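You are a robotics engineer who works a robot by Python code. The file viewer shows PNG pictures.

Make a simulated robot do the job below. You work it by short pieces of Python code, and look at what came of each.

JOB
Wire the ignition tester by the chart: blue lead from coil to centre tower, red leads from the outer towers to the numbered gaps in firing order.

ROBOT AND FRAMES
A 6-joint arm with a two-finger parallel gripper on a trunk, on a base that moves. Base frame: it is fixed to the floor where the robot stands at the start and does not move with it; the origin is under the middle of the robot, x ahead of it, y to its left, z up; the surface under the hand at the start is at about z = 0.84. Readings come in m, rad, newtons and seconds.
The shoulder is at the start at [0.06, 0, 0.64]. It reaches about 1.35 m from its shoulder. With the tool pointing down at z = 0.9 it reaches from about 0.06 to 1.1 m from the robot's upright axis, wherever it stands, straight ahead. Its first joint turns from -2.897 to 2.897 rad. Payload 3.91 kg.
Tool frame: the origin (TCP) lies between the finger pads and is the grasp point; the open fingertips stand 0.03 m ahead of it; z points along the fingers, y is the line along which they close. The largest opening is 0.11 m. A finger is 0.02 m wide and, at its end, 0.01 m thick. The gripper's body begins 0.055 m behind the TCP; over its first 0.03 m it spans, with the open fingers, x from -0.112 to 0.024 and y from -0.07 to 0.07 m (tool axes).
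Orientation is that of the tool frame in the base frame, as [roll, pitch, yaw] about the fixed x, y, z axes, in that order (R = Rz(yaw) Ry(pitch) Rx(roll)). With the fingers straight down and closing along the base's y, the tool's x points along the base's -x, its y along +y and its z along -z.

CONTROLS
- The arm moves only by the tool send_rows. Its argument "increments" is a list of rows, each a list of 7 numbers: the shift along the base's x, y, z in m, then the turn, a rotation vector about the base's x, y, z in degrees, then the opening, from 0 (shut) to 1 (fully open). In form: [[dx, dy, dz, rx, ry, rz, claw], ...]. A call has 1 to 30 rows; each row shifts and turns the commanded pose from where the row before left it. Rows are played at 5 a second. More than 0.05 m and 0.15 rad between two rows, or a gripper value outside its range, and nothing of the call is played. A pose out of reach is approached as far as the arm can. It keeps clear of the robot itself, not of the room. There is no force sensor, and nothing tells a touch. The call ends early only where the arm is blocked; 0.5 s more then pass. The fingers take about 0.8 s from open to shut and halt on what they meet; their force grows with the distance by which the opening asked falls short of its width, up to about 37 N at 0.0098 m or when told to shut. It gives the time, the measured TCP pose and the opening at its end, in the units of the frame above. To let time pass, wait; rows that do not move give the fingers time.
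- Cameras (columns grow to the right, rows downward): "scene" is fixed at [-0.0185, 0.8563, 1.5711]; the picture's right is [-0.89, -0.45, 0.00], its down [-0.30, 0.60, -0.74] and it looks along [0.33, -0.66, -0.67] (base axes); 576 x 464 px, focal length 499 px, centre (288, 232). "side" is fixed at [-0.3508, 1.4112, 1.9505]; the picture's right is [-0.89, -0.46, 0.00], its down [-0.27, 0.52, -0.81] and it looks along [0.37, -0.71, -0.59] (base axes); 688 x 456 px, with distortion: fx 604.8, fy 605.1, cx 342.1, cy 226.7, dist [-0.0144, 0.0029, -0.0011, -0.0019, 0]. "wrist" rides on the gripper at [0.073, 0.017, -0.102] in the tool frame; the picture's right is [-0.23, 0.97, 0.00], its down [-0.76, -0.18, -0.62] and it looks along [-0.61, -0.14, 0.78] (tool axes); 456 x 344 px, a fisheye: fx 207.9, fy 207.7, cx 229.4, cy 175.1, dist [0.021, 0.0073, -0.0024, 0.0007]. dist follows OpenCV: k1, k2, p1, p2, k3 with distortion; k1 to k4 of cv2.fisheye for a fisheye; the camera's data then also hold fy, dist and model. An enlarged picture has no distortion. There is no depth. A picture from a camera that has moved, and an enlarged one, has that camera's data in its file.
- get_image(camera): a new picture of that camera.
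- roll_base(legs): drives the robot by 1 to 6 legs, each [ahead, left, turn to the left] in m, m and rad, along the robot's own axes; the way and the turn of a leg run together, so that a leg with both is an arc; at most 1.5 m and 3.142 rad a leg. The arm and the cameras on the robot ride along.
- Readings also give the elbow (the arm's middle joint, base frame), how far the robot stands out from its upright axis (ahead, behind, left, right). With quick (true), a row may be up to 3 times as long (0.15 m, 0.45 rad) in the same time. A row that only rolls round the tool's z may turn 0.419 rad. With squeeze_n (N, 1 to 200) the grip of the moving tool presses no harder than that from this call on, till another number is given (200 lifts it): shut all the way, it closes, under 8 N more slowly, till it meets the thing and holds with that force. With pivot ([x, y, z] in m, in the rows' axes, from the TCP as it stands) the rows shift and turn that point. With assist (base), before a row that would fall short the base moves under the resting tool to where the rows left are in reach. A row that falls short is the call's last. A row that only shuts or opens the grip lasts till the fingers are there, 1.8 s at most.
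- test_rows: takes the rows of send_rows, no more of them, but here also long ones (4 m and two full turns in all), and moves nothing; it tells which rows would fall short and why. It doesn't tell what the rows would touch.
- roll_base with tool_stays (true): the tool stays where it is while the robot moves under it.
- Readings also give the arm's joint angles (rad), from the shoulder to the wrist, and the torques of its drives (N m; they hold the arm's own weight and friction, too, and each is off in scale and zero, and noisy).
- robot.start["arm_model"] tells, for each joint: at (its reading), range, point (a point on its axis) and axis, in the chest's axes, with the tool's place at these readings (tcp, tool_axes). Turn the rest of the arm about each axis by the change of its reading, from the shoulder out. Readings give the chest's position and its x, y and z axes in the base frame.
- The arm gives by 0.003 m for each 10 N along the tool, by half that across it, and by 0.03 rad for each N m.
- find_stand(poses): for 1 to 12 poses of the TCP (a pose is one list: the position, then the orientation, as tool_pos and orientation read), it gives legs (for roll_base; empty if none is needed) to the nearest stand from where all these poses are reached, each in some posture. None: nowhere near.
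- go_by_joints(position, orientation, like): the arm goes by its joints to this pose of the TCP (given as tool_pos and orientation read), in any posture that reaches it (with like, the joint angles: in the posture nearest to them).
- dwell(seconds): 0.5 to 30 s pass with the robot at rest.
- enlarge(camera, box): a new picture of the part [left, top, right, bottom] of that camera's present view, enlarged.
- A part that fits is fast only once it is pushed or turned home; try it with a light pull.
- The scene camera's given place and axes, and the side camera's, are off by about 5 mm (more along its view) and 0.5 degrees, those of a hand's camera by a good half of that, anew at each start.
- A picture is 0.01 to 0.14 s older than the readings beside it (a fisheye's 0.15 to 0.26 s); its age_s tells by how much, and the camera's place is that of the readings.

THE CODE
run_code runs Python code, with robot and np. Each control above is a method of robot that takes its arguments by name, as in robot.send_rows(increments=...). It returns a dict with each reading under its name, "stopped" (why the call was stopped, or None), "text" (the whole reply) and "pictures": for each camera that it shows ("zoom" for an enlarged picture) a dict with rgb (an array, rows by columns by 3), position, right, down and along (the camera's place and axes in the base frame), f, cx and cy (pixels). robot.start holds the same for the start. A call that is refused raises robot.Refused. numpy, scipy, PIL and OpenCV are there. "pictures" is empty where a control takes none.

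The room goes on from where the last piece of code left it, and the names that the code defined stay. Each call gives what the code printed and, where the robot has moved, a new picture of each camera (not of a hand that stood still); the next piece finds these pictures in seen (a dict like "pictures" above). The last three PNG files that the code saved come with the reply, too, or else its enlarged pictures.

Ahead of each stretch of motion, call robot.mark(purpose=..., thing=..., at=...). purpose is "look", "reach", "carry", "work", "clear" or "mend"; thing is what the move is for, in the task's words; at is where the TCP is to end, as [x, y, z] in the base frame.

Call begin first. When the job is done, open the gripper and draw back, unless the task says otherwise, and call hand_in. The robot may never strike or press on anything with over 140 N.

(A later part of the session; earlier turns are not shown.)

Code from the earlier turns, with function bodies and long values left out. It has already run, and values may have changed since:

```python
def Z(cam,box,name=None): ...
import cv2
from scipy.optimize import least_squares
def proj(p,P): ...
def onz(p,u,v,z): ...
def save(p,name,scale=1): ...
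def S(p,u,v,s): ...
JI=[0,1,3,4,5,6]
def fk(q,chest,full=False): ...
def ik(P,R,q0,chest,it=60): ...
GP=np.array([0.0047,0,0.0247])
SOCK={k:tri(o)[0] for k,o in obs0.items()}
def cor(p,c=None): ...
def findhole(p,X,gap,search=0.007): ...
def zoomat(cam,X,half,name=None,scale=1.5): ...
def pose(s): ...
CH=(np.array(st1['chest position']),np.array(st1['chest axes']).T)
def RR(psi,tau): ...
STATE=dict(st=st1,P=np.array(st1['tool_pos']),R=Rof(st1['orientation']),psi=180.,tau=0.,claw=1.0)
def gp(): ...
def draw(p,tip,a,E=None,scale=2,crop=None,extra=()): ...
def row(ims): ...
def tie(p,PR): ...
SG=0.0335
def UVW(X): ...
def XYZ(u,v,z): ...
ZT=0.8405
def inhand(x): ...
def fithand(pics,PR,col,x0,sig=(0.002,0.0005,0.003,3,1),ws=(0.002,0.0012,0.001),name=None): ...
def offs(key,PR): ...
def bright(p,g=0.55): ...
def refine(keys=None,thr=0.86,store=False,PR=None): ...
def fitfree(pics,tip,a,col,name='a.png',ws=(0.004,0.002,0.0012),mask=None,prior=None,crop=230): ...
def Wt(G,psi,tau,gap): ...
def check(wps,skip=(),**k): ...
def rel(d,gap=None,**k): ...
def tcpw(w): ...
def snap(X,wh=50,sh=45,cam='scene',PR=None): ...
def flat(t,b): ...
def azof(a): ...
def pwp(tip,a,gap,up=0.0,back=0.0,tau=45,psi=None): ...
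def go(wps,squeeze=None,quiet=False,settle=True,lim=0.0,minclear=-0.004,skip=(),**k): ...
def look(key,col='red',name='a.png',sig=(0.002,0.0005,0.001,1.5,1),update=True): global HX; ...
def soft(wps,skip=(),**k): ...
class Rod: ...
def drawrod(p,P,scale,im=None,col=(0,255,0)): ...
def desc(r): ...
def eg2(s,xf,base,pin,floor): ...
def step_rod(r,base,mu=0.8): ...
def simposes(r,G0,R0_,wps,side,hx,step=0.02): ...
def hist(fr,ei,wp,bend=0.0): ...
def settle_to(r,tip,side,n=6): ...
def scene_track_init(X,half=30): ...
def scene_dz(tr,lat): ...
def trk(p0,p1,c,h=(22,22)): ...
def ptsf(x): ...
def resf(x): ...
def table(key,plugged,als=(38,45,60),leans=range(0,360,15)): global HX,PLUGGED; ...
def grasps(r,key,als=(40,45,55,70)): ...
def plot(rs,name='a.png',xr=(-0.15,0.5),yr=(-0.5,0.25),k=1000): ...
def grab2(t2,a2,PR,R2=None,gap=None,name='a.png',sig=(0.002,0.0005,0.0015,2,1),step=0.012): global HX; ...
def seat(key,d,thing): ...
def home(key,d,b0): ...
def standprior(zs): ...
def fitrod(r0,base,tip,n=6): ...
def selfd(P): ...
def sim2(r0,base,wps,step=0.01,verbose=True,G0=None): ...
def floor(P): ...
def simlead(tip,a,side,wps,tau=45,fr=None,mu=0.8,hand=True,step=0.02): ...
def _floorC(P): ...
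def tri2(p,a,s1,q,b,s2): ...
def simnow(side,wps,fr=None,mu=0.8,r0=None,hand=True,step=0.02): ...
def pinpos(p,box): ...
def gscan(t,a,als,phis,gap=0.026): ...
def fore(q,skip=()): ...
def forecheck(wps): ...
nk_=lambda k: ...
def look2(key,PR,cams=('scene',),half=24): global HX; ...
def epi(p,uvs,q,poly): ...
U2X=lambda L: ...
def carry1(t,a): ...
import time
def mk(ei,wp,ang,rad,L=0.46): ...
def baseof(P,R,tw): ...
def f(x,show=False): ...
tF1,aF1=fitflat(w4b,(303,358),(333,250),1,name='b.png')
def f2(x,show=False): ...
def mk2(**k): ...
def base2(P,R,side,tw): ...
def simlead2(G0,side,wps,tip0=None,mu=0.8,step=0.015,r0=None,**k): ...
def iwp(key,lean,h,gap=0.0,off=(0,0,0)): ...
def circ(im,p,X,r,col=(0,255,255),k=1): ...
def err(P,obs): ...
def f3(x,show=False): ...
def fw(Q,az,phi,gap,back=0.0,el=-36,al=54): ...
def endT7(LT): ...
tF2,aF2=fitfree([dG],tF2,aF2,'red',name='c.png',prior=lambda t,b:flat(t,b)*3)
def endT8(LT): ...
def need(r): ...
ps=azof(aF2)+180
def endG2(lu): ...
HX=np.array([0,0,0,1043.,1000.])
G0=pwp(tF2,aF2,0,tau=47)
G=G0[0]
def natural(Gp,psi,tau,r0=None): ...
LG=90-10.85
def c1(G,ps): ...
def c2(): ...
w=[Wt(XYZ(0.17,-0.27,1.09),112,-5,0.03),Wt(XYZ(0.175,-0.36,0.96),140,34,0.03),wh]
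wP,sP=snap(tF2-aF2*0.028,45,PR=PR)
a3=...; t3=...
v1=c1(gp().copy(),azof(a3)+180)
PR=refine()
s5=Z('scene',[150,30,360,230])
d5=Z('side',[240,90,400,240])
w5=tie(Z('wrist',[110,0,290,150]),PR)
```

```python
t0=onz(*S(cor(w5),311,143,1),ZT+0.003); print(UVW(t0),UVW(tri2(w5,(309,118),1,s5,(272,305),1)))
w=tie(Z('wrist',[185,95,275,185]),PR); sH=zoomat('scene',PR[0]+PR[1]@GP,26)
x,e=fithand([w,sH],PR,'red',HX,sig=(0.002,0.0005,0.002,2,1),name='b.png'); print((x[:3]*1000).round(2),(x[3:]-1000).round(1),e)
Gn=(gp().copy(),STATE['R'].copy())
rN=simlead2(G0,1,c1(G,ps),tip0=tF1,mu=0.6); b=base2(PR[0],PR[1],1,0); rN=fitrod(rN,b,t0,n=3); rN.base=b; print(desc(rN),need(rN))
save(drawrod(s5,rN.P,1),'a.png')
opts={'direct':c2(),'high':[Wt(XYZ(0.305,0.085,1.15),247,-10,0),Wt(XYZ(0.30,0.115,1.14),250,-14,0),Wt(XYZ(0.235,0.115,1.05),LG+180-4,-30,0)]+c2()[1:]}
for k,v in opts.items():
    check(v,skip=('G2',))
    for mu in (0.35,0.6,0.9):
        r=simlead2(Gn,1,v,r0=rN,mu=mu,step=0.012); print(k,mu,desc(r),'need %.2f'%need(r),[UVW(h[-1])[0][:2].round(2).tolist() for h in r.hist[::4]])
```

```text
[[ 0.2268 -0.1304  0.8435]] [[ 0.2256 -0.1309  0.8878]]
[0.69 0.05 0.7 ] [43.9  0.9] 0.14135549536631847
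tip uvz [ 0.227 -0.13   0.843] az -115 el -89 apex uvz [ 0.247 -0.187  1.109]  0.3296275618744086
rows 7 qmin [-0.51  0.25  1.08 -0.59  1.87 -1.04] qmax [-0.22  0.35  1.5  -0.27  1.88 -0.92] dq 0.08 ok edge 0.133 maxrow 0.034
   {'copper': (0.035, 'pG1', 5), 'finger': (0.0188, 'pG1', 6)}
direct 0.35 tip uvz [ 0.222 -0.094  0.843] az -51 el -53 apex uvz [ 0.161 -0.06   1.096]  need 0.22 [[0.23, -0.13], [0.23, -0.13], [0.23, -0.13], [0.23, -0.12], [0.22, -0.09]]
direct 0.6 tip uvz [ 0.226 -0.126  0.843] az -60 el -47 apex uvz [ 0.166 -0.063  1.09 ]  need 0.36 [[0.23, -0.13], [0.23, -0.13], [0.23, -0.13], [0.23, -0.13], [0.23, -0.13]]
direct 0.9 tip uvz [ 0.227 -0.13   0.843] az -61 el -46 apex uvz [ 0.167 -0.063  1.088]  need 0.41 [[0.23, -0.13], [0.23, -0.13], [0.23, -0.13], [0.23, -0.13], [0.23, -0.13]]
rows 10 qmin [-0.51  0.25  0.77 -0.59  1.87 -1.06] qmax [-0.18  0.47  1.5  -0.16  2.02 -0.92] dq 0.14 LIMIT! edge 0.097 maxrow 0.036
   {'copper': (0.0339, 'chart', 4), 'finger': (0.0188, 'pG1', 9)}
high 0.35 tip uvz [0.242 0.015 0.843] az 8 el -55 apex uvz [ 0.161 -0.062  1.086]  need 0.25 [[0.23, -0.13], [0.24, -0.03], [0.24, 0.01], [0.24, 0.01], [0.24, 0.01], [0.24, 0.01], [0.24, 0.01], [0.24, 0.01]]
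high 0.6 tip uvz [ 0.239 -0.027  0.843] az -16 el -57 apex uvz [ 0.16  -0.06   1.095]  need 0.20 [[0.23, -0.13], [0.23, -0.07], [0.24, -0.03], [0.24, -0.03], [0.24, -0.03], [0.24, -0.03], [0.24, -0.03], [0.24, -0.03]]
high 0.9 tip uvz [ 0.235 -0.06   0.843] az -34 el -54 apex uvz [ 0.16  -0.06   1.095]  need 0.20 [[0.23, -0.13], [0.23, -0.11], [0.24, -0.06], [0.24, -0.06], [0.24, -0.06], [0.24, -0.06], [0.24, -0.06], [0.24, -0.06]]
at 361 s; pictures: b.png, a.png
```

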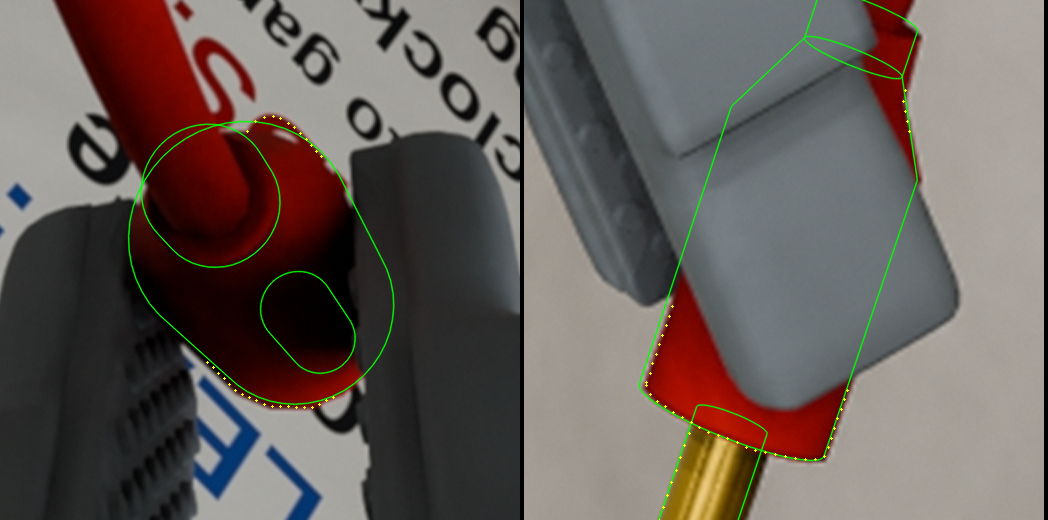

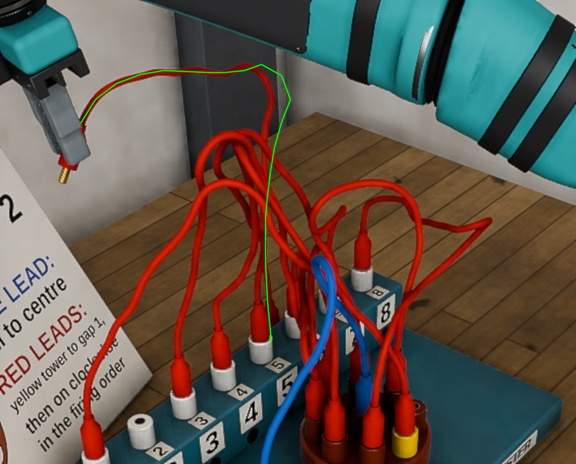

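```python
HX=np.array([0.0003,0.0001,0.0004,1043.3,1000.2])
v3=[Wt(XYZ(0.262,0.055,1.06),250,-19,0),Wt(XYZ(0.215,0.10,1.025),LG+180-3,-32,0),iwp('G2',LG,0.014,off=XYZ(0.026,-0.005,0)-XYZ(0,0,0)),iwp('G2',LG,0.006)]
check(v3,skip=('G2',)); soft(v3); forecheck(v3)
go(v3,step=0.016,rstep=3,skip=('G2',))
refine.__defaults__=(None,0.7,False,None)
PR,d=look('G2')
save(Z('scene',[120,60,360,260])['rgb'],'b.png')
```

```text
rows 7 qmin [-0.51  0.25  1.11 -0.6   1.82 -1.03] qmax [-0.2   0.33  1.5  -0.24  1.88 -0.91] dq 0.08 ok edge 0.136 maxrow 0.035
   {'copper': (0.0353, 'pG1', 5), 'finger': (0.018, 'pG1', 6)}
   cables near: {'G1': (0.003, 'rail', 5), 'arch1': (0.007, 'finger', 5)}
   forearm 4 (0.123, 'chart', {})
t 364.4 gp [0.4734 0.2777 0.988 ] err mm [-2.  -2.3  1.5] rot [ 0.14  0.2  -0.19] gap 0.0156 tq [-1.79, -29.72, 2.35, -26.44, -0.42, 1.9, 0.09]
holes [] res 0.00 vs reading [0. 0. 0.] vs cmd [-2.  -2.3  1.5] sd [1.1  1.1  1.01]
in hand [-0.05  0.01  0.43] [43.   0.1] e 0.07
tip-hole mm [0.52 0.01 6.5 ] axis [-0.003 -0.002 -1.   ]
at 364 s; pictures: scene, wrist, side, a.png, b.png
```

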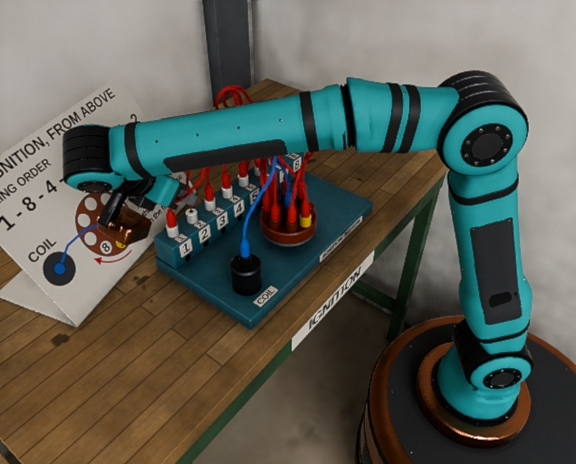

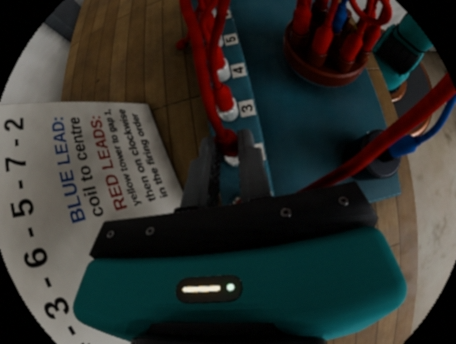

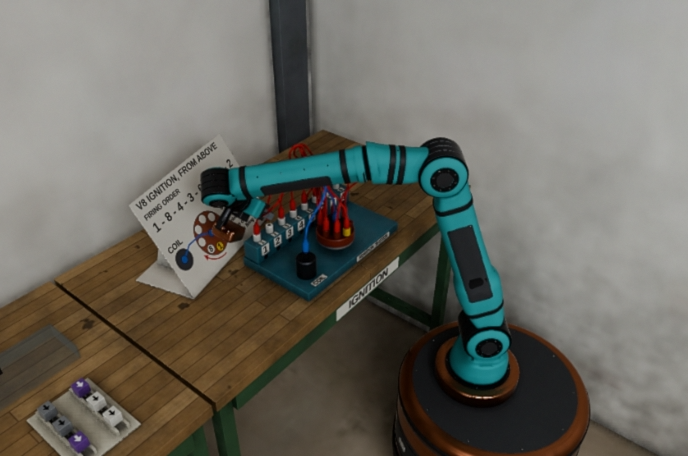

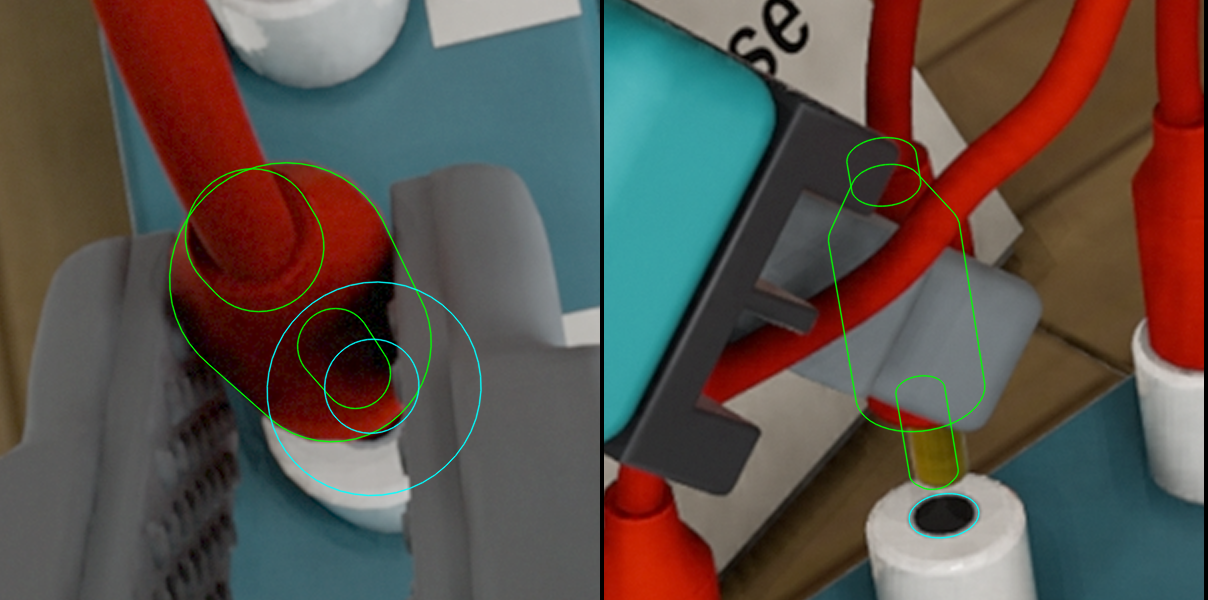

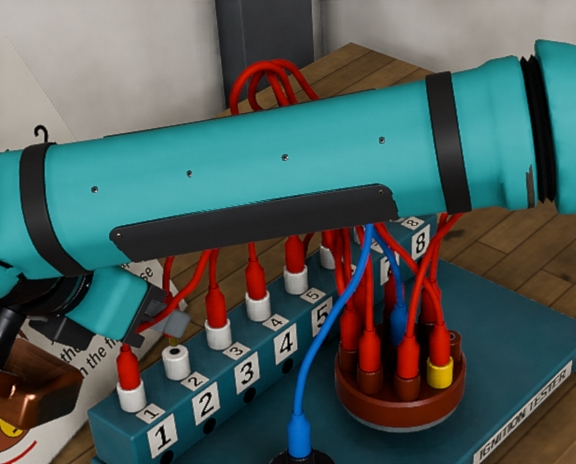

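```python
wz=tie(Z('wrist',[212,135,252,175]),PR); b=bright(wz); im=cv2.resize(b['rgb'] if isinstance(b,dict) else b,None,fx=2,fy=2,interpolation=cv2.INTER_CUBIC)
circ(im,wz,SOCK['G2']-[0,0,.0012],0.0105,k=2); circ(im,wz,SOCK['G2'],0.0042,k=2); circ(im,wz,SOCK['G2']*[1,1,0]+[0,0,0.928],0.0105,(255,255,0),k=2); save(im,'a.png')
t,a=inhand(HX); T,A=PR[0]+PR[1]@t,PR[1]@a
sz=zoomat('scene',SOCK['G2']+[0,0,0.012],16); dz=zoomat('side',SOCK['G2']+[0,0,0.012],14)
save(row([draw(bright(p,.8),T,A,extra=[(SOCK['G2'],0.0042)],crop=420) for p in (sz,dz)]),'b.png')
```

```text
at 364 s; pictures: a.png, b.png
```

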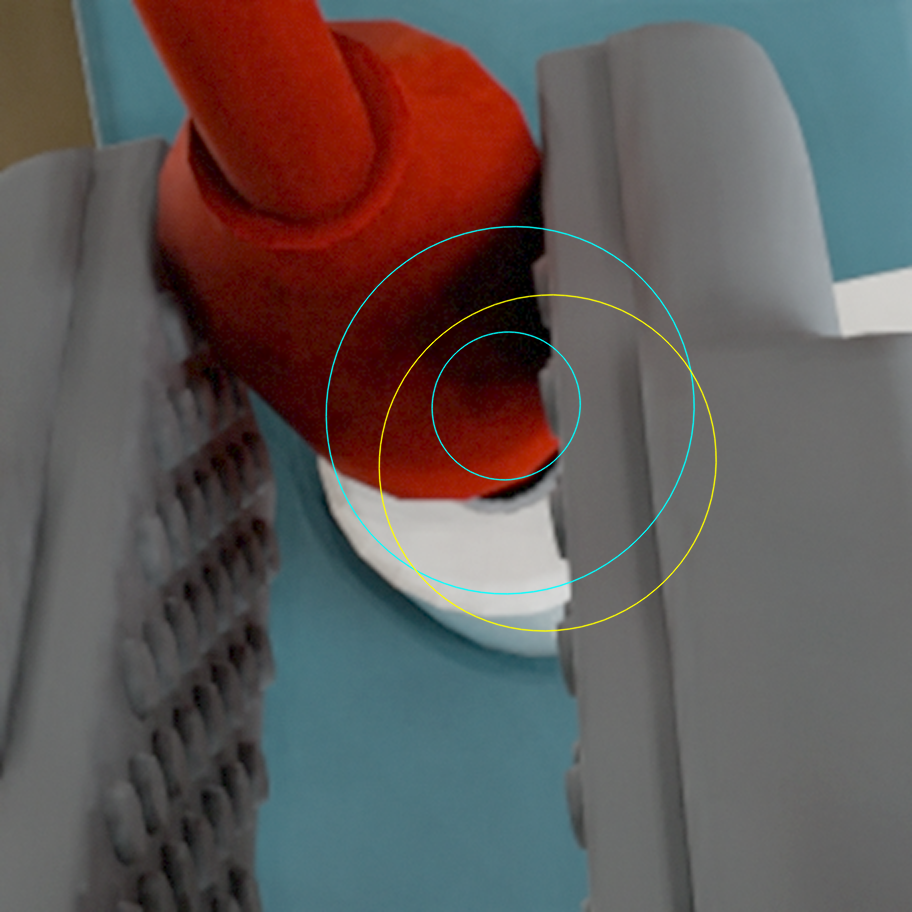

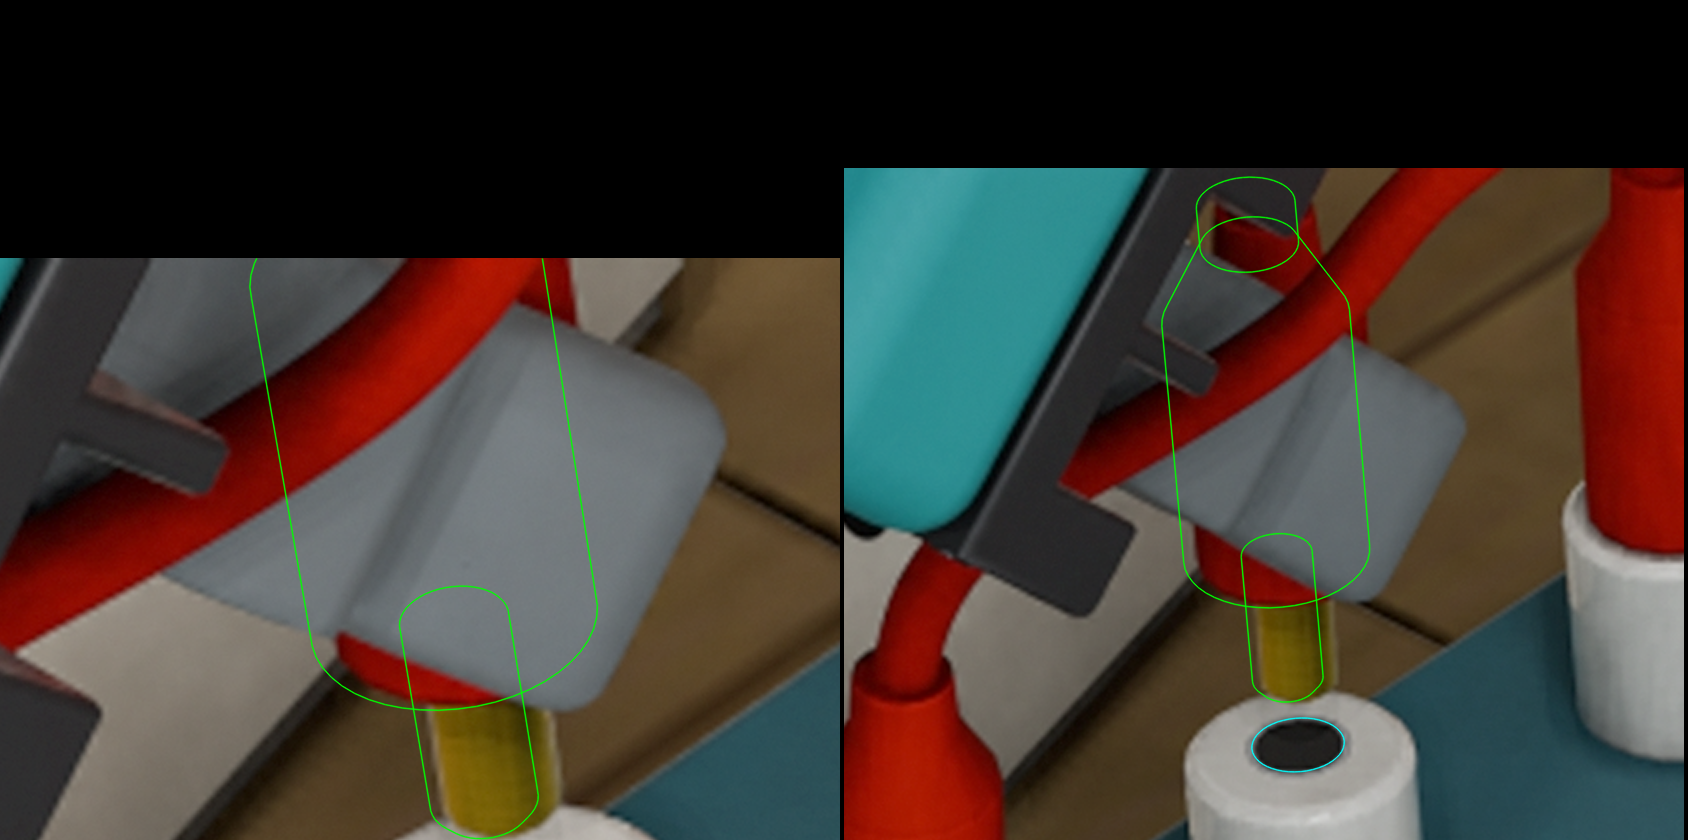

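```python
def rimfit(p,PR,key,groups,s=2):
    """horizontal shift of the hand from points picked on circles round the socket: groups = [(dz,r,[(u,v)..])]"""
    def res(x):
        o=[]
        for dz,r,pts in groups:
            for u,v in pts:
                X=onz(*S(cor(p),u,v,s),SOCK[key][2]+dz)+[x[0],x[1],0]; o.append((np.linalg.norm((X-SOCK[key])[:2])-r)*1000)
        return np.array(o)
    s_=least_squares(res,[0,0],x_scale=0.001); print('shift mm',(s_.x*1000).round(2),'res',s_.fun.round(2)); return np.r_[s_.x,0]
dl=rimfit(wz,PR,'G2',[(-0.0012,0.0105,[(318,460),(325,495),(345,535),(385,575),(425,600),(480,615),(530,612),(568,603)]),(0,0.0042,[(490,499),(520,492),(553,466)]),(-0.0196,0.0105,[(470,640),(510,653),(550,656)])])
PRa=(PR[0]+dl,PR[1]); d=offs('G2',PRa); T,A=PRa[0]+PRa[1]@t,PRa[1]@a
save(row([draw(bright(p,.8),T,A,extra=[(SOCK['G2'],0.0042)],crop=420) for p in (sz,dz)]),'b.png')
```

```text
shift mm [-0.99 -1.  ] res [-0.07 -0.01 -0.03 -0.18 -0.1  -0.01 -0.02  0.13 -0.15 -0.25 -0.21  0.1   0.23  0.36]
tip-hole mm [-0.47 -0.99  6.5 ] axis [-0.003 -0.002 -1.   ]
at 364 s; pictures: b.png
```

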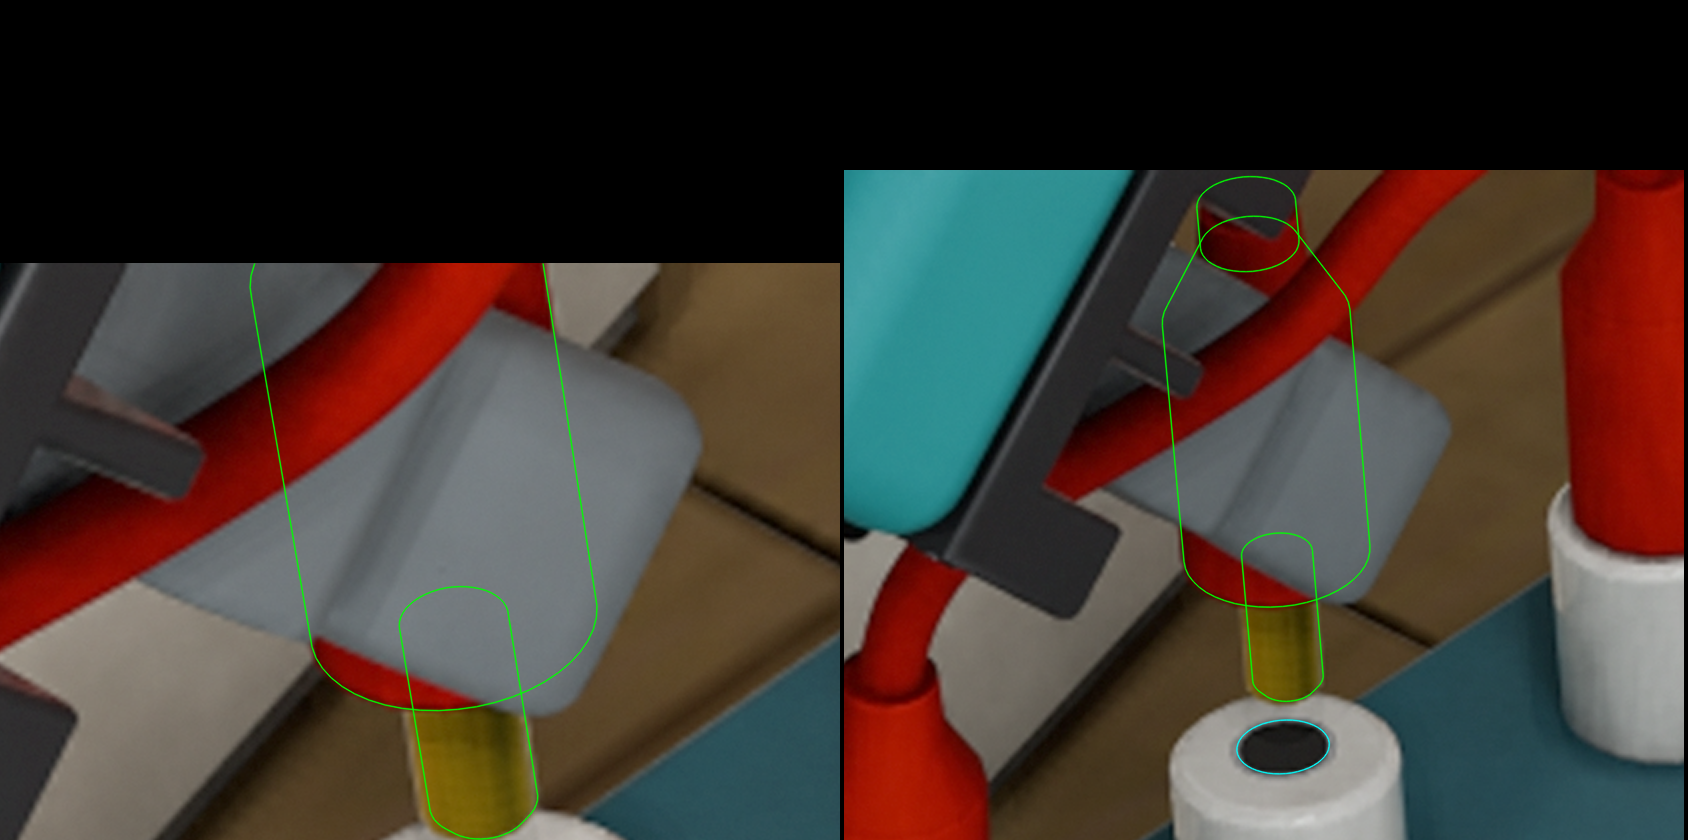

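```python
d=np.array([-0.0003,-0.00095,0.0065])
seat('G2',d,'red lead')
PR,d=look('G2',update=False)
```

```text
holes [] res 0.00 vs reading [0. 0. 0.] vs cmd [-2.  -2.3  1.5] sd [1.1  1.1  1.01]
t 365.7 gp [0.4717 0.2788 0.9812] err mm [-4.  -2.2  7.2] rot [-0.05  0.15  0.01] gap 0.0157 tq [-2.78, -21.57, 2.33, -17.48, 1.01, -0.58, 0.26]
holes [] res 0.00 vs reading [ 0. -0.  0.] vs cmd [-4.  -2.2  7.2] sd [1.1  1.1  1.01]
tip-hole mm [-1.16  0.94 -0.34] axis [-0.002 -0.005 -1.   ]
NOT ENTERED
holes [] res 0.00 vs reading [ 0. -0.  0.] vs cmd [-4.  -2.2  7.2] sd [1.1  1.1  1.01]
in hand [-0.   -0.02  0.48] [42.9  0. ] e 0.04
tip-hole mm [-1.16  0.94 -0.34] axis [-0.002 -0.005 -1.   ]
at 366 s; pictures: scene, wrist, side, a.png
```

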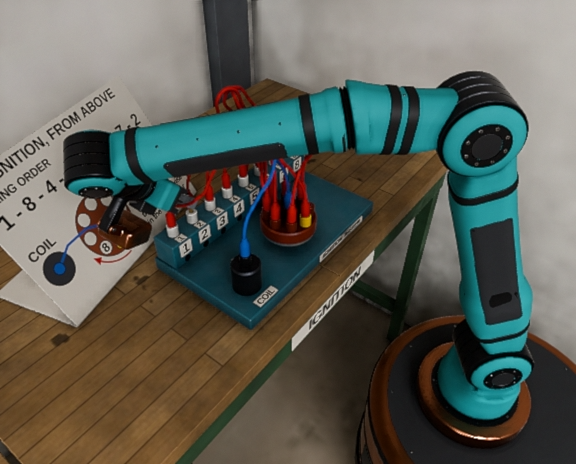

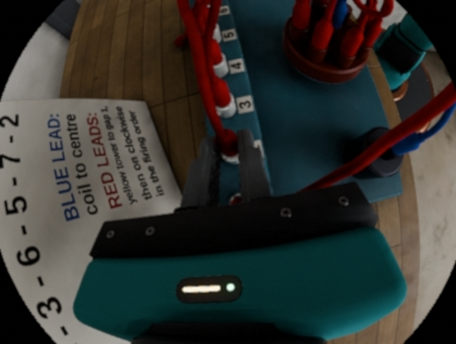

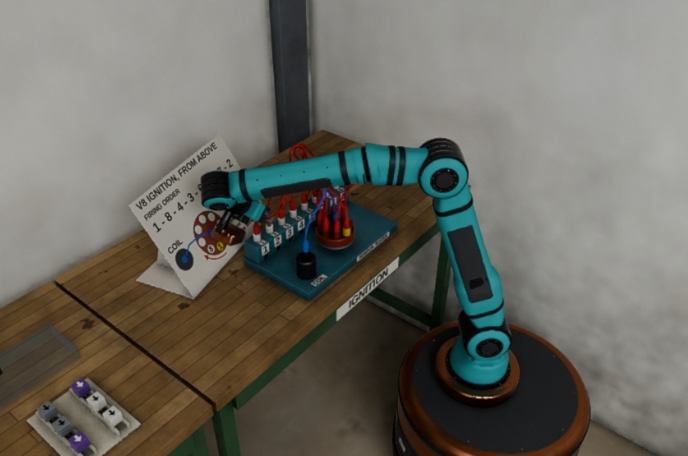

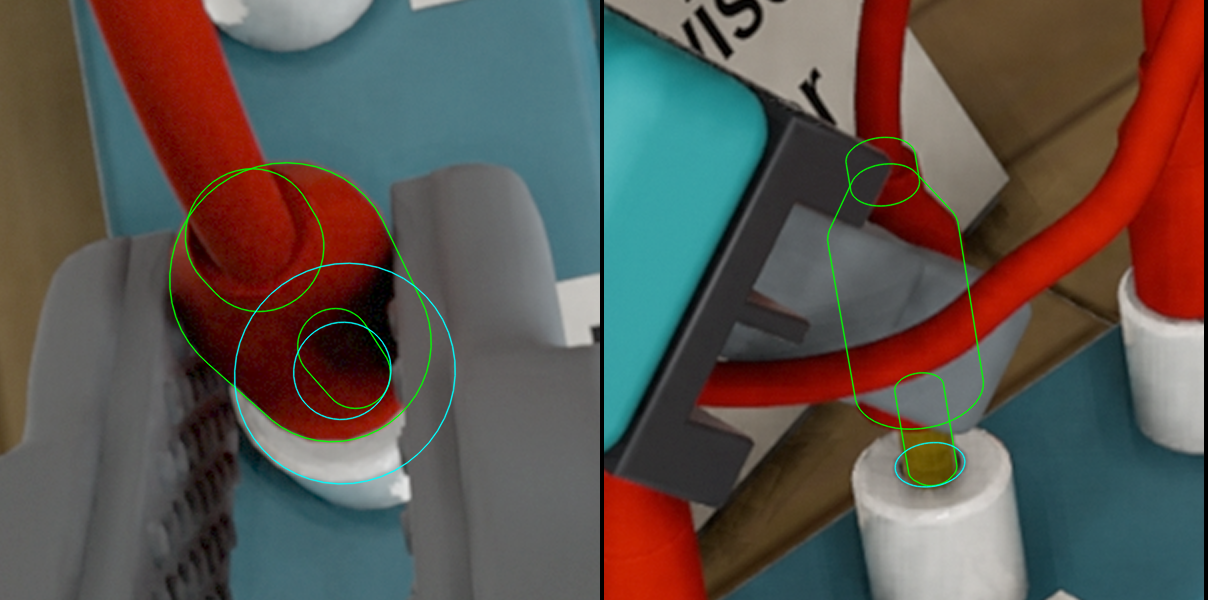

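```python
def rimshow(key,PR,box=(212,135,252,175),name='a.png'):
    wz=tie(Z('wrist',list(box)),PR); b=bright(wz); im=cv2.resize(b['rgb'] if isinstance(b,dict) else b,None,fx=2,fy=2,interpolation=cv2.INTER_CUBIC)
    circ(im,wz,SOCK[key]-[0,0,.0012],0.0105,k=2); circ(im,wz,SOCK[key],0.0042,k=2)
    if key[0]=='G': circ(im,wz,SOCK[key]*[1,1,0]+[0,0,0.928],0.0105,(255,255,0),k=2)
    save(im,name); return wz
def pinshow(key,PR,name='b.png',pics=None):
    t,a=inhand(HX); T,A=PR[0]+PR[1]@t,PR[1]@a
    pics=pics or [zoomat('scene',SOCK[key]+[0,0,0.005],14),zoomat('side',SOCK[key]+[0,0,0.005],12)]
    out=[]
    for p in pics:
        im=draw(bright(p,.8),T,A,extra=[(SOCK[key],0.0042)]); out.append(im[:904,:1100])
    save(np.hstack(out)[::1,::1],name); return pics
robot.mark(purpose='mend',thing='red lead',at=tcpw((gp()+[0,0,0.008],STATE['R'],0)))
rel([0.0004,-0.0004,0.008],step=0.006,minclear=None)
PR=pose(STATE['st']); d=offs('G2',PR); wz=rimshow('G2',PR); pp=pinshow('G2',PR)
```

```text
t 366.6 gp [0.4736 0.2793 0.9844] err mm [-2.5 -1.3  2.4] rot [ 0.32  0.25 -0.15] gap 0.0156 tq [-2.74, -27.46, 2.59, -25.03, -0.53, 1.18, 0.12]
tip-hole mm [0.69 1.66 2.84] axis [-0.004  0.001 -1.   ]
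at 367 s; pictures: scene, wrist, side, a.png
```

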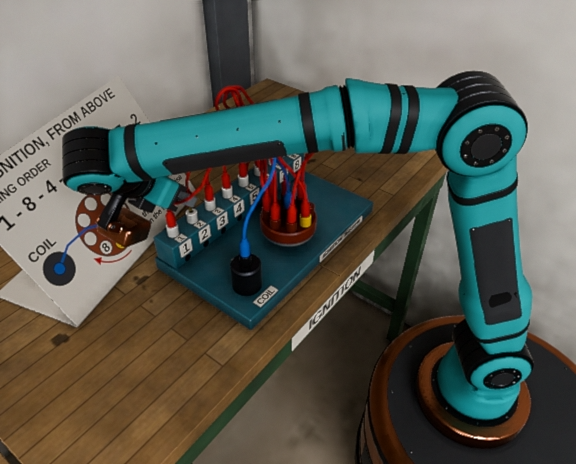

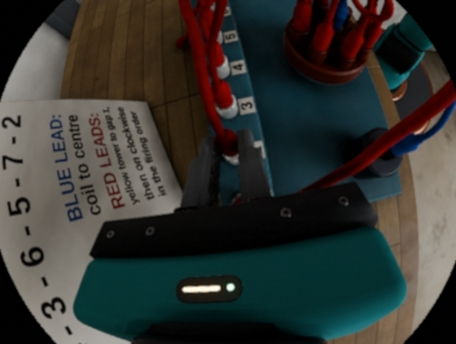

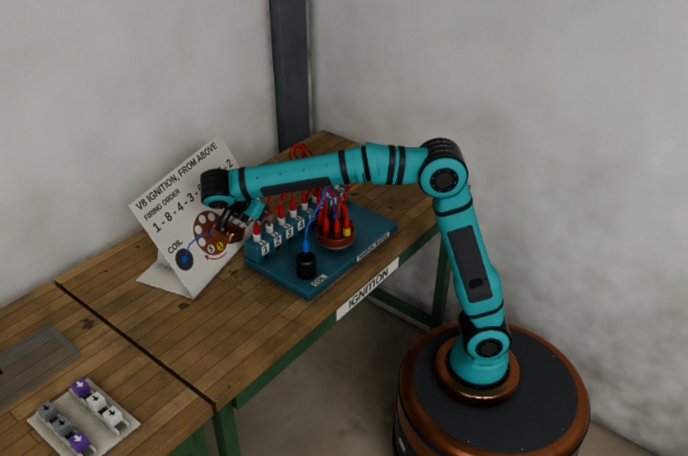

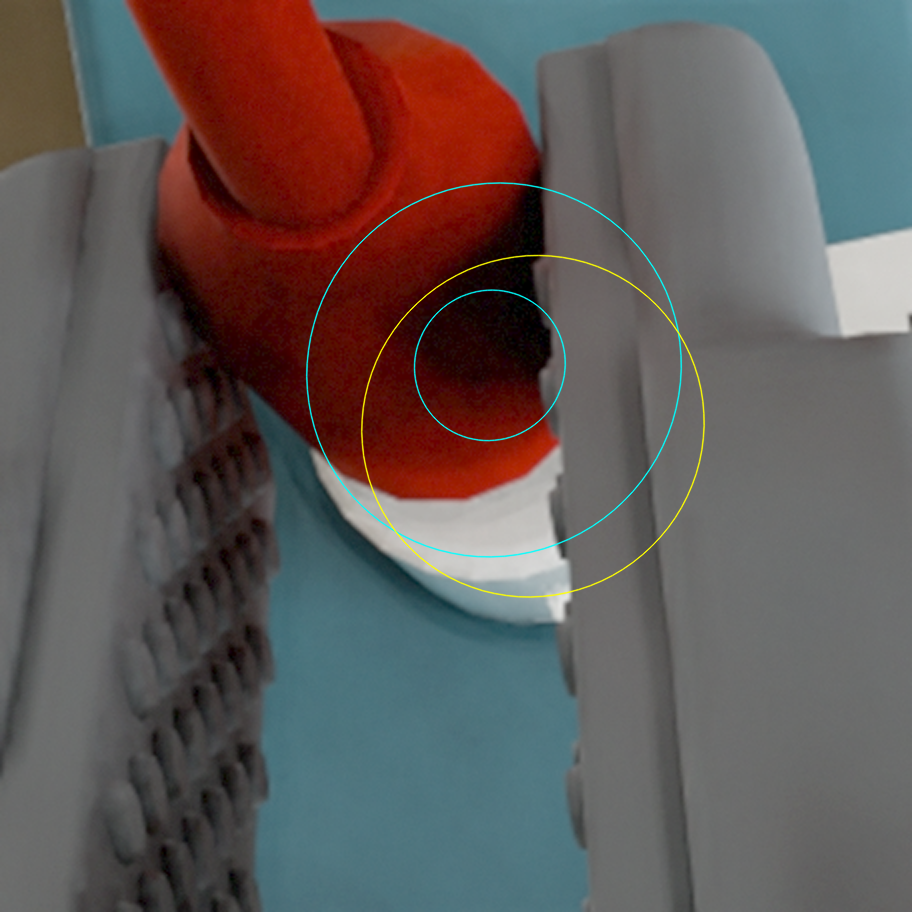

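```python
dl=rimfit(wz,PR,'G2',[(-0.0012,0.0105,[(312,450),(330,490),(365,530),(410,563),(460,579),(510,579),(560,567)]),(-0.0196,0.0105,[(460,606),(510,621),(555,622)])])
PRa=(PR[0]+dl,PR[1]); d=offs('G2',PRa); print('vs cmd',(PRa[0]+PRa[1]@GP-gp())*1000)
def pinshow(key,PR,name='b.png',pics=None):
    t,a=inhand(HX); T,A=PR[0]+PR[1]@t,PR[1]@a
    pics=pics or [zoomat('scene',SOCK[key]+[0,0,0.005],14),zoomat('side',SOCK[key]+[0,0,0.005],12)]; out=[]
    for p in pics:
        im=draw(bright(p,.8),T,A,extra=[(SOCK[key],0.0042)]); c=(proj(cor(p),SOCK[key]+[0,0,0.004])[0]*2).astype(int); im=np.pad(im,((350,350),(350,350),(0,0)))[c[1]:c[1]+700,c[0]:c[0]+700]; out.append(im)
    save(np.hstack(out),name); return pics
pp=pinshow('G2',PRa)
```

```text
shift mm [-0.46 -1.4 ] res [ 0.1   0.02 -0.16 -0.07 -0.05 -0.12 -0.08  0.04  0.12  0.23]
tip-hole mm [0.23 0.26 2.84] axis [-0.004  0.001 -1.   ]
vs cmd [-2.9812 -2.6555  2.3675]
at 367 s; pictures: b.png
```

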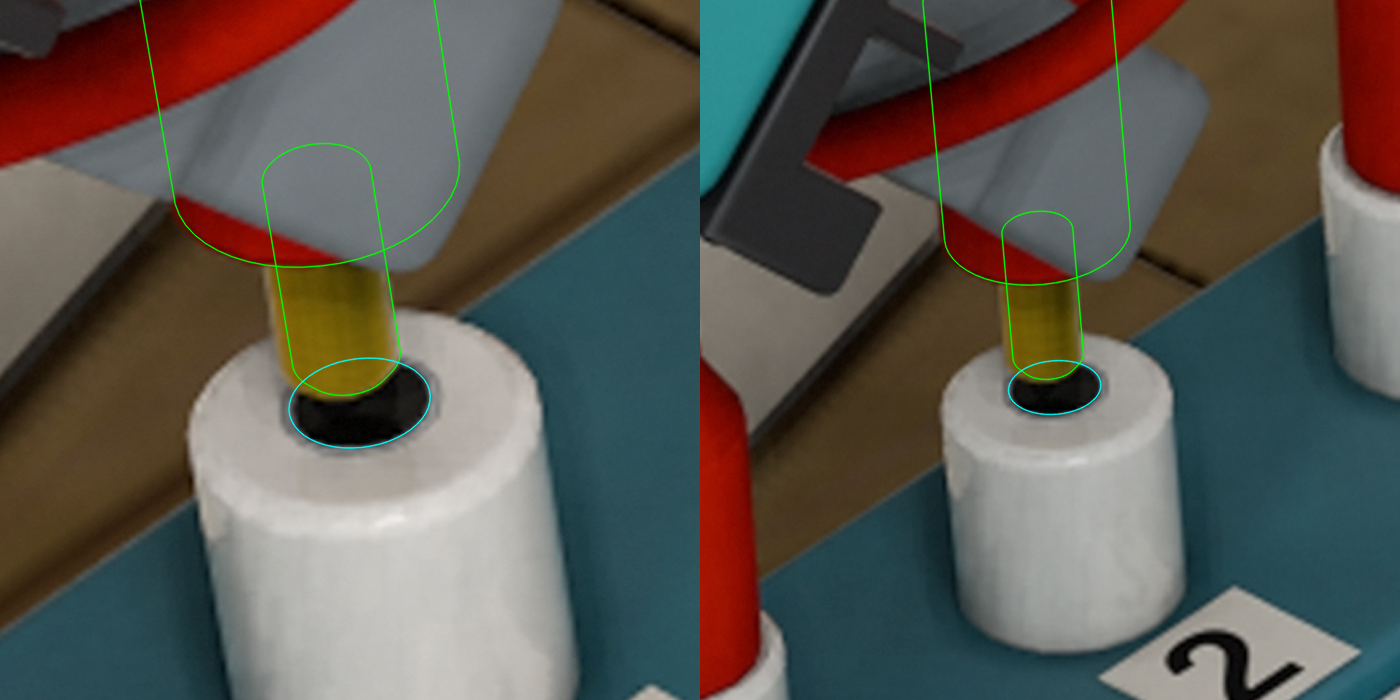

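```python
w=tie(Z('wrist',[185,95,275,185]),PRa)
sz=zoomat('scene',SOCK['G2']+[0,0,0.018],24); dz=zoomat('side',SOCK['G2']+[0,0,0.018],22)
for sg in (0.0005,0.002):
    x,e=fithand([w,sz,dz],PRa,'red',HX,sig=(0.002,0.0005,sg,2,1),name='a.png',ws=(0.0015,0.001)); print((x[:3]*1000).round(2),(x[3:]-1000).round(1),e)
    t,a=inhand(x); print((PRa[0]+PRa[1]@t-SOCK['G2'])*1000)
for p in (sz,dz):
    r_=findhole(p,SOCK['G2'],True,0.003); print(r_[1],(r_[2]-SOCK['G2'])*1000)
```

```text
[ 0.08 -0.22  0.71] [43.3 -0.1] 0.13704213114078423
[0.6232 0.2319 2.5583]
[ 0.11 -0.25  0.75] [43.3 -0.1] 0.1387840150513433
[0.6564 0.1995 2.5135]
0.7549177408218384 [-0.1831  0.0546  0.    ]
0.7635802030563354 [-0.1464  0.275   0.    ]
at 367 s; pictures: a.png
```

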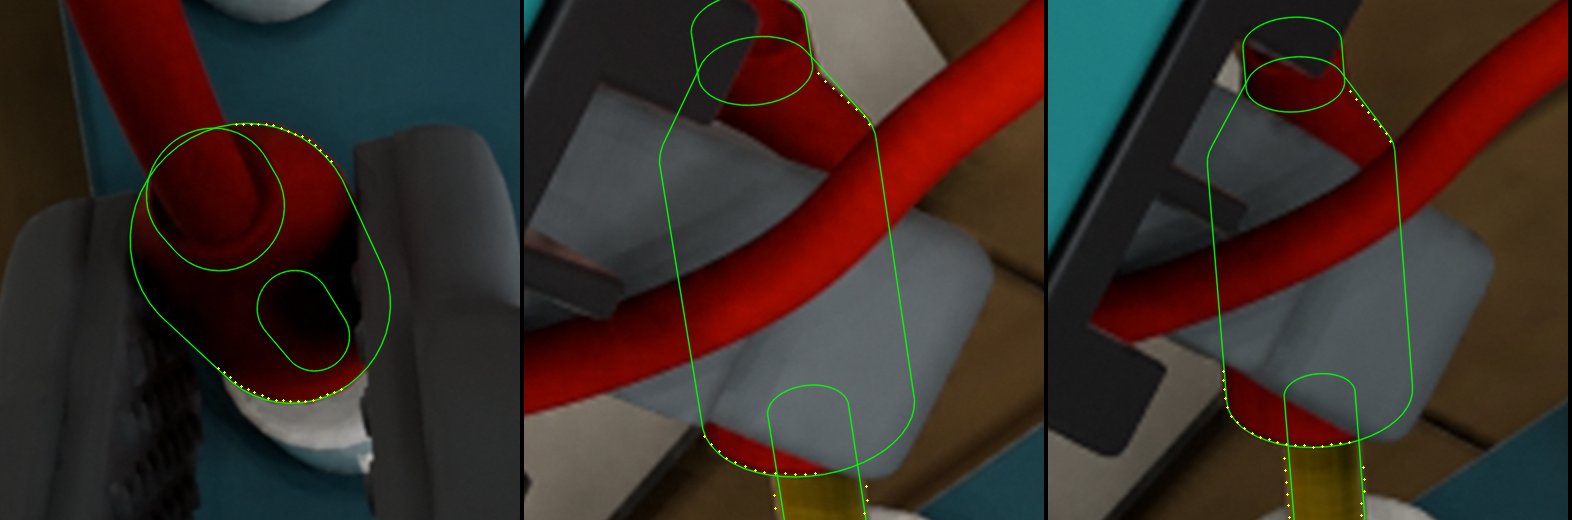

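```python
HX=np.array([0.0001,-0.0001,0.0006,1043.3,1000.])
robot.mark(purpose='work',thing='red lead',at=tcpw((gp()-[0,0,0.017],STATE['R'],0)))
rel([-0.0002,-0.00055,-0.0022],step=0.004,minclear=None)
PR=pose(STATE['st']); d=offs('G2',PR); wz=rimshow('G2',PR); pp=pinshow('G2',PR)
```

```text
t 367.3 gp [0.4739 0.2775 0.9827] err mm [-2.  -2.5  2.9] rot [ 0.32  0.25 -0.15] gap 0.0156 tq [-1.59, -27.23, 2.44, -25.01, -0.5, 0.98, -0.09]
tip-hole mm [ 1.18 -0.18  0.97] axis [-0.001  0.005 -1.   ]
at 367 s; pictures: scene, wrist, side, a.png, b.png
```

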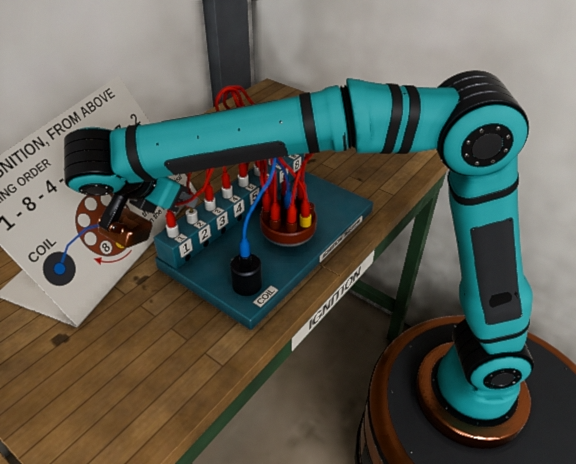

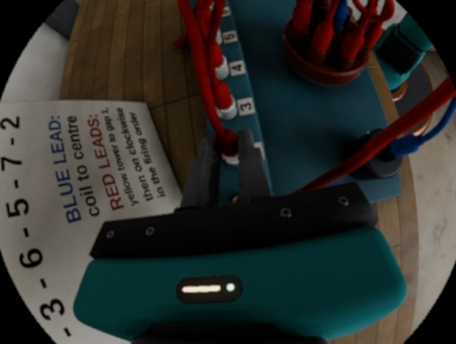

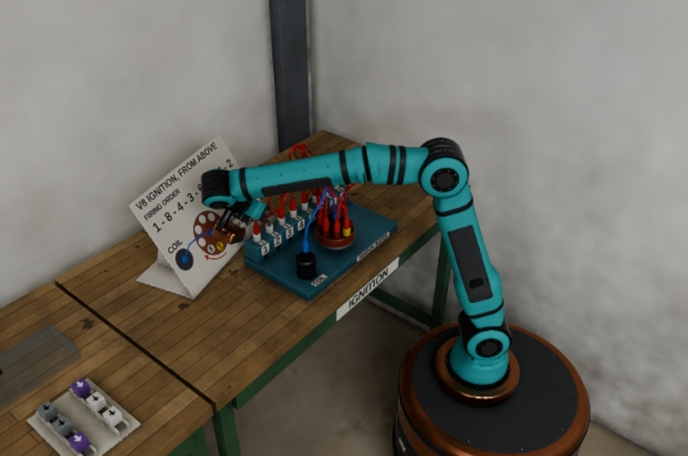

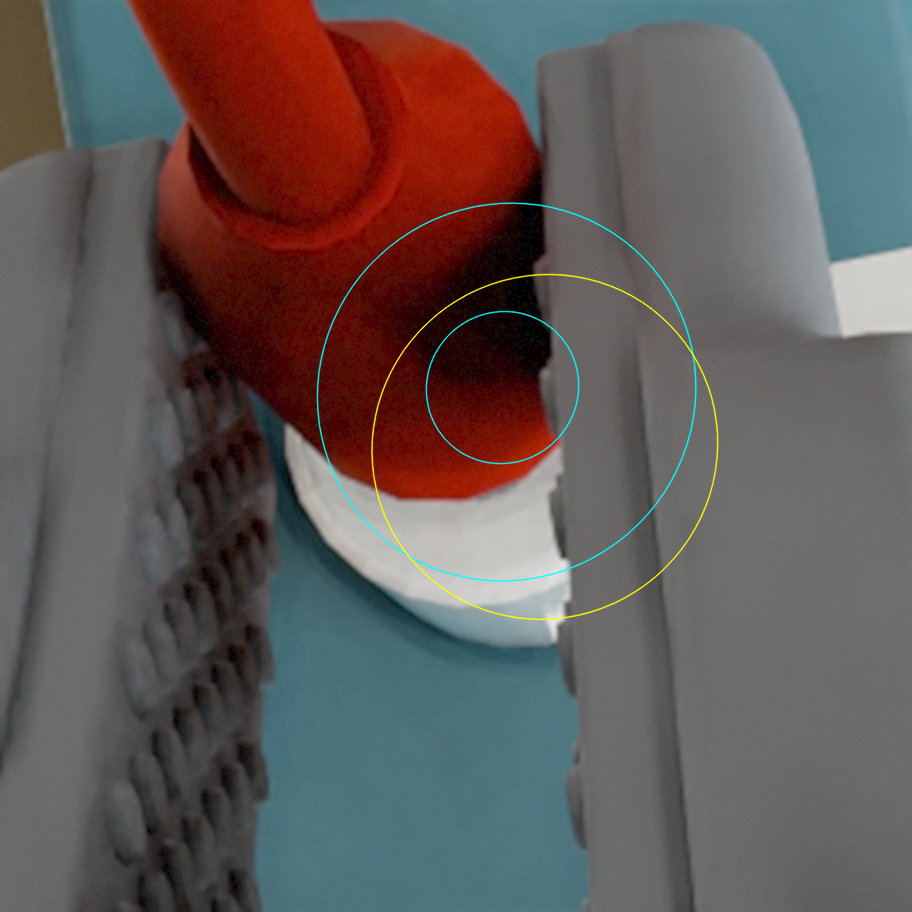

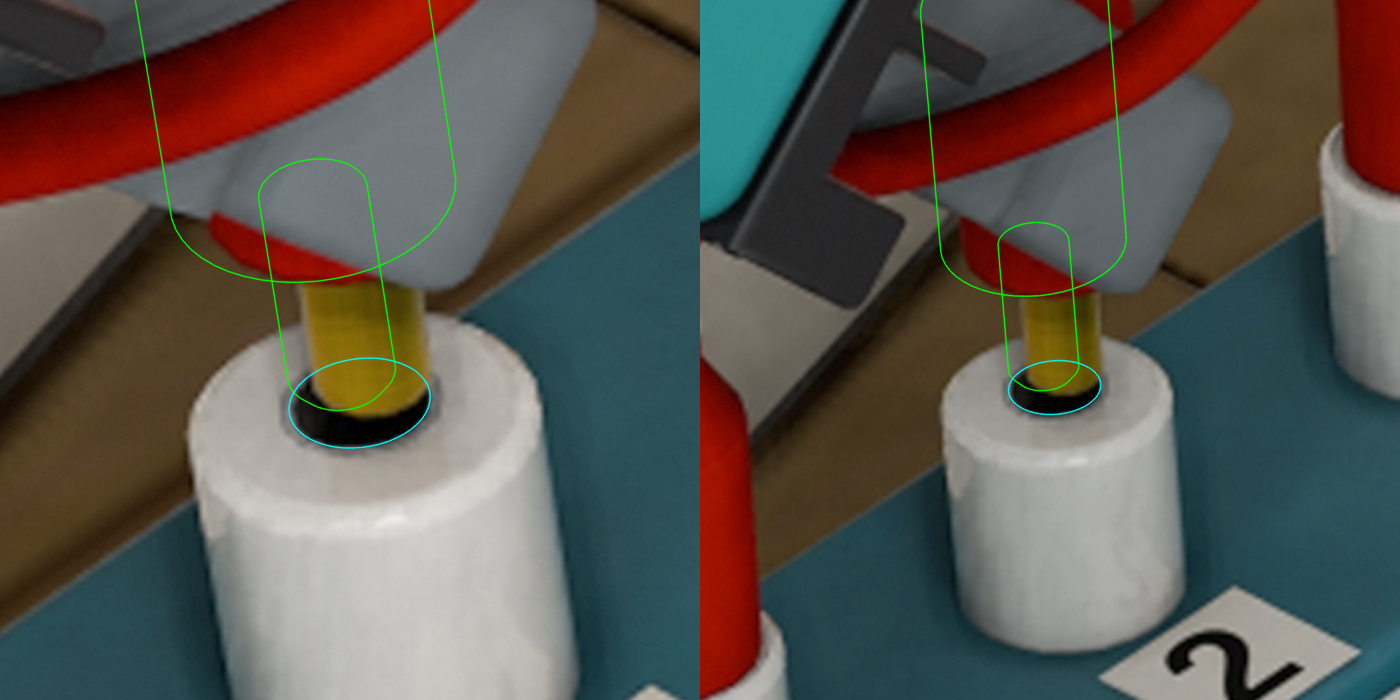

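```python
dl=rimfit(wz,PR,'G2',[(-0.0012,0.0105,[(285,430),(289,475),(305,515),(335,553),(385,587),(440,604),(500,603),(560,588)]),(-0.0196,0.0105,[(450,633),(500,645),(550,644)])])
PRa=(PR[0]+dl,PR[1]); d=offs('G2',PRa); print('vs cmd',(PRa[0]+PRa[1]@GP-gp())*1000); pp=pinshow('G2',PRa,pics=pp)
q0=np.array(STATE['st']['joint angles'])[JI]; qa,_=ik(STATE['P'],STATE['R'],q0,CH)
for dv in ([1,0,0],[0,1,0],[0,0,-1],[-0.2,-0.55,-2.2],[0.4,-0.4,8],[0.3,0.95,-12.5]):
    qb,_=ik(STATE['P']+np.array(dv)*1e-3,STATE['R'],qa,CH); print(dv,((qb-qa)*1000).round(2))
P0=fk(qa,CH); print(type(P0),len(P0))
for j in range(6):
    q=qa.copy(); q[j]+=0.001; A_=fk(q,CH); B_=fk(qa,CH); print(j,((A_[0]+A_[1]@inhand(HX)[0]-B_[0]-B_[1]@inhand(HX)[0])*1000).round(2))
```

```text
shift mm [-2.25 -0.82] res [-0.04  0.11  0.12  0.02 -0.12 -0.15 -0.18  0.13 -0.05  0.04  0.23]
tip-hole mm [-1.08 -0.99  0.97] axis [-0.001  0.005 -1.   ]
vs cmd [-4.2772 -3.3237  2.8675]
[1, 0, 0] [ 0.66  1.5  -2.03 -0.38  0.09 -0.87]
[0, 1, 0] [-1.18  0.83 -1.13  0.47  0.89  0.84]
[0, 0, -1] [-0.    0.18  1.58  0.3  -1.47  1.02]
[-0.2, -0.55, -2.2] [ 0.52 -0.36  4.51  0.47 -3.75  1.95]
[0.4, -0.4, 8] [  0.74  -1.1  -13.15  -2.78  11.48  -8.89]
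[0.3, 0.95, -12.5] [ -0.93   3.75  17.84   3.93 -17.53  13.17]
<class 'tuple'> 2
0 [ 0.2  -0.62  0.  ]
1 [ 0.27  0.15 -0.64]
2 [-0.22 -0.12 -0.44]
3 [-0.12  0.18 -0.12]
4 [-0.22 -0.08  0.1 ]
5 [ 0.02 -0.    0.  ]
at 367 s; pictures: b.png
```

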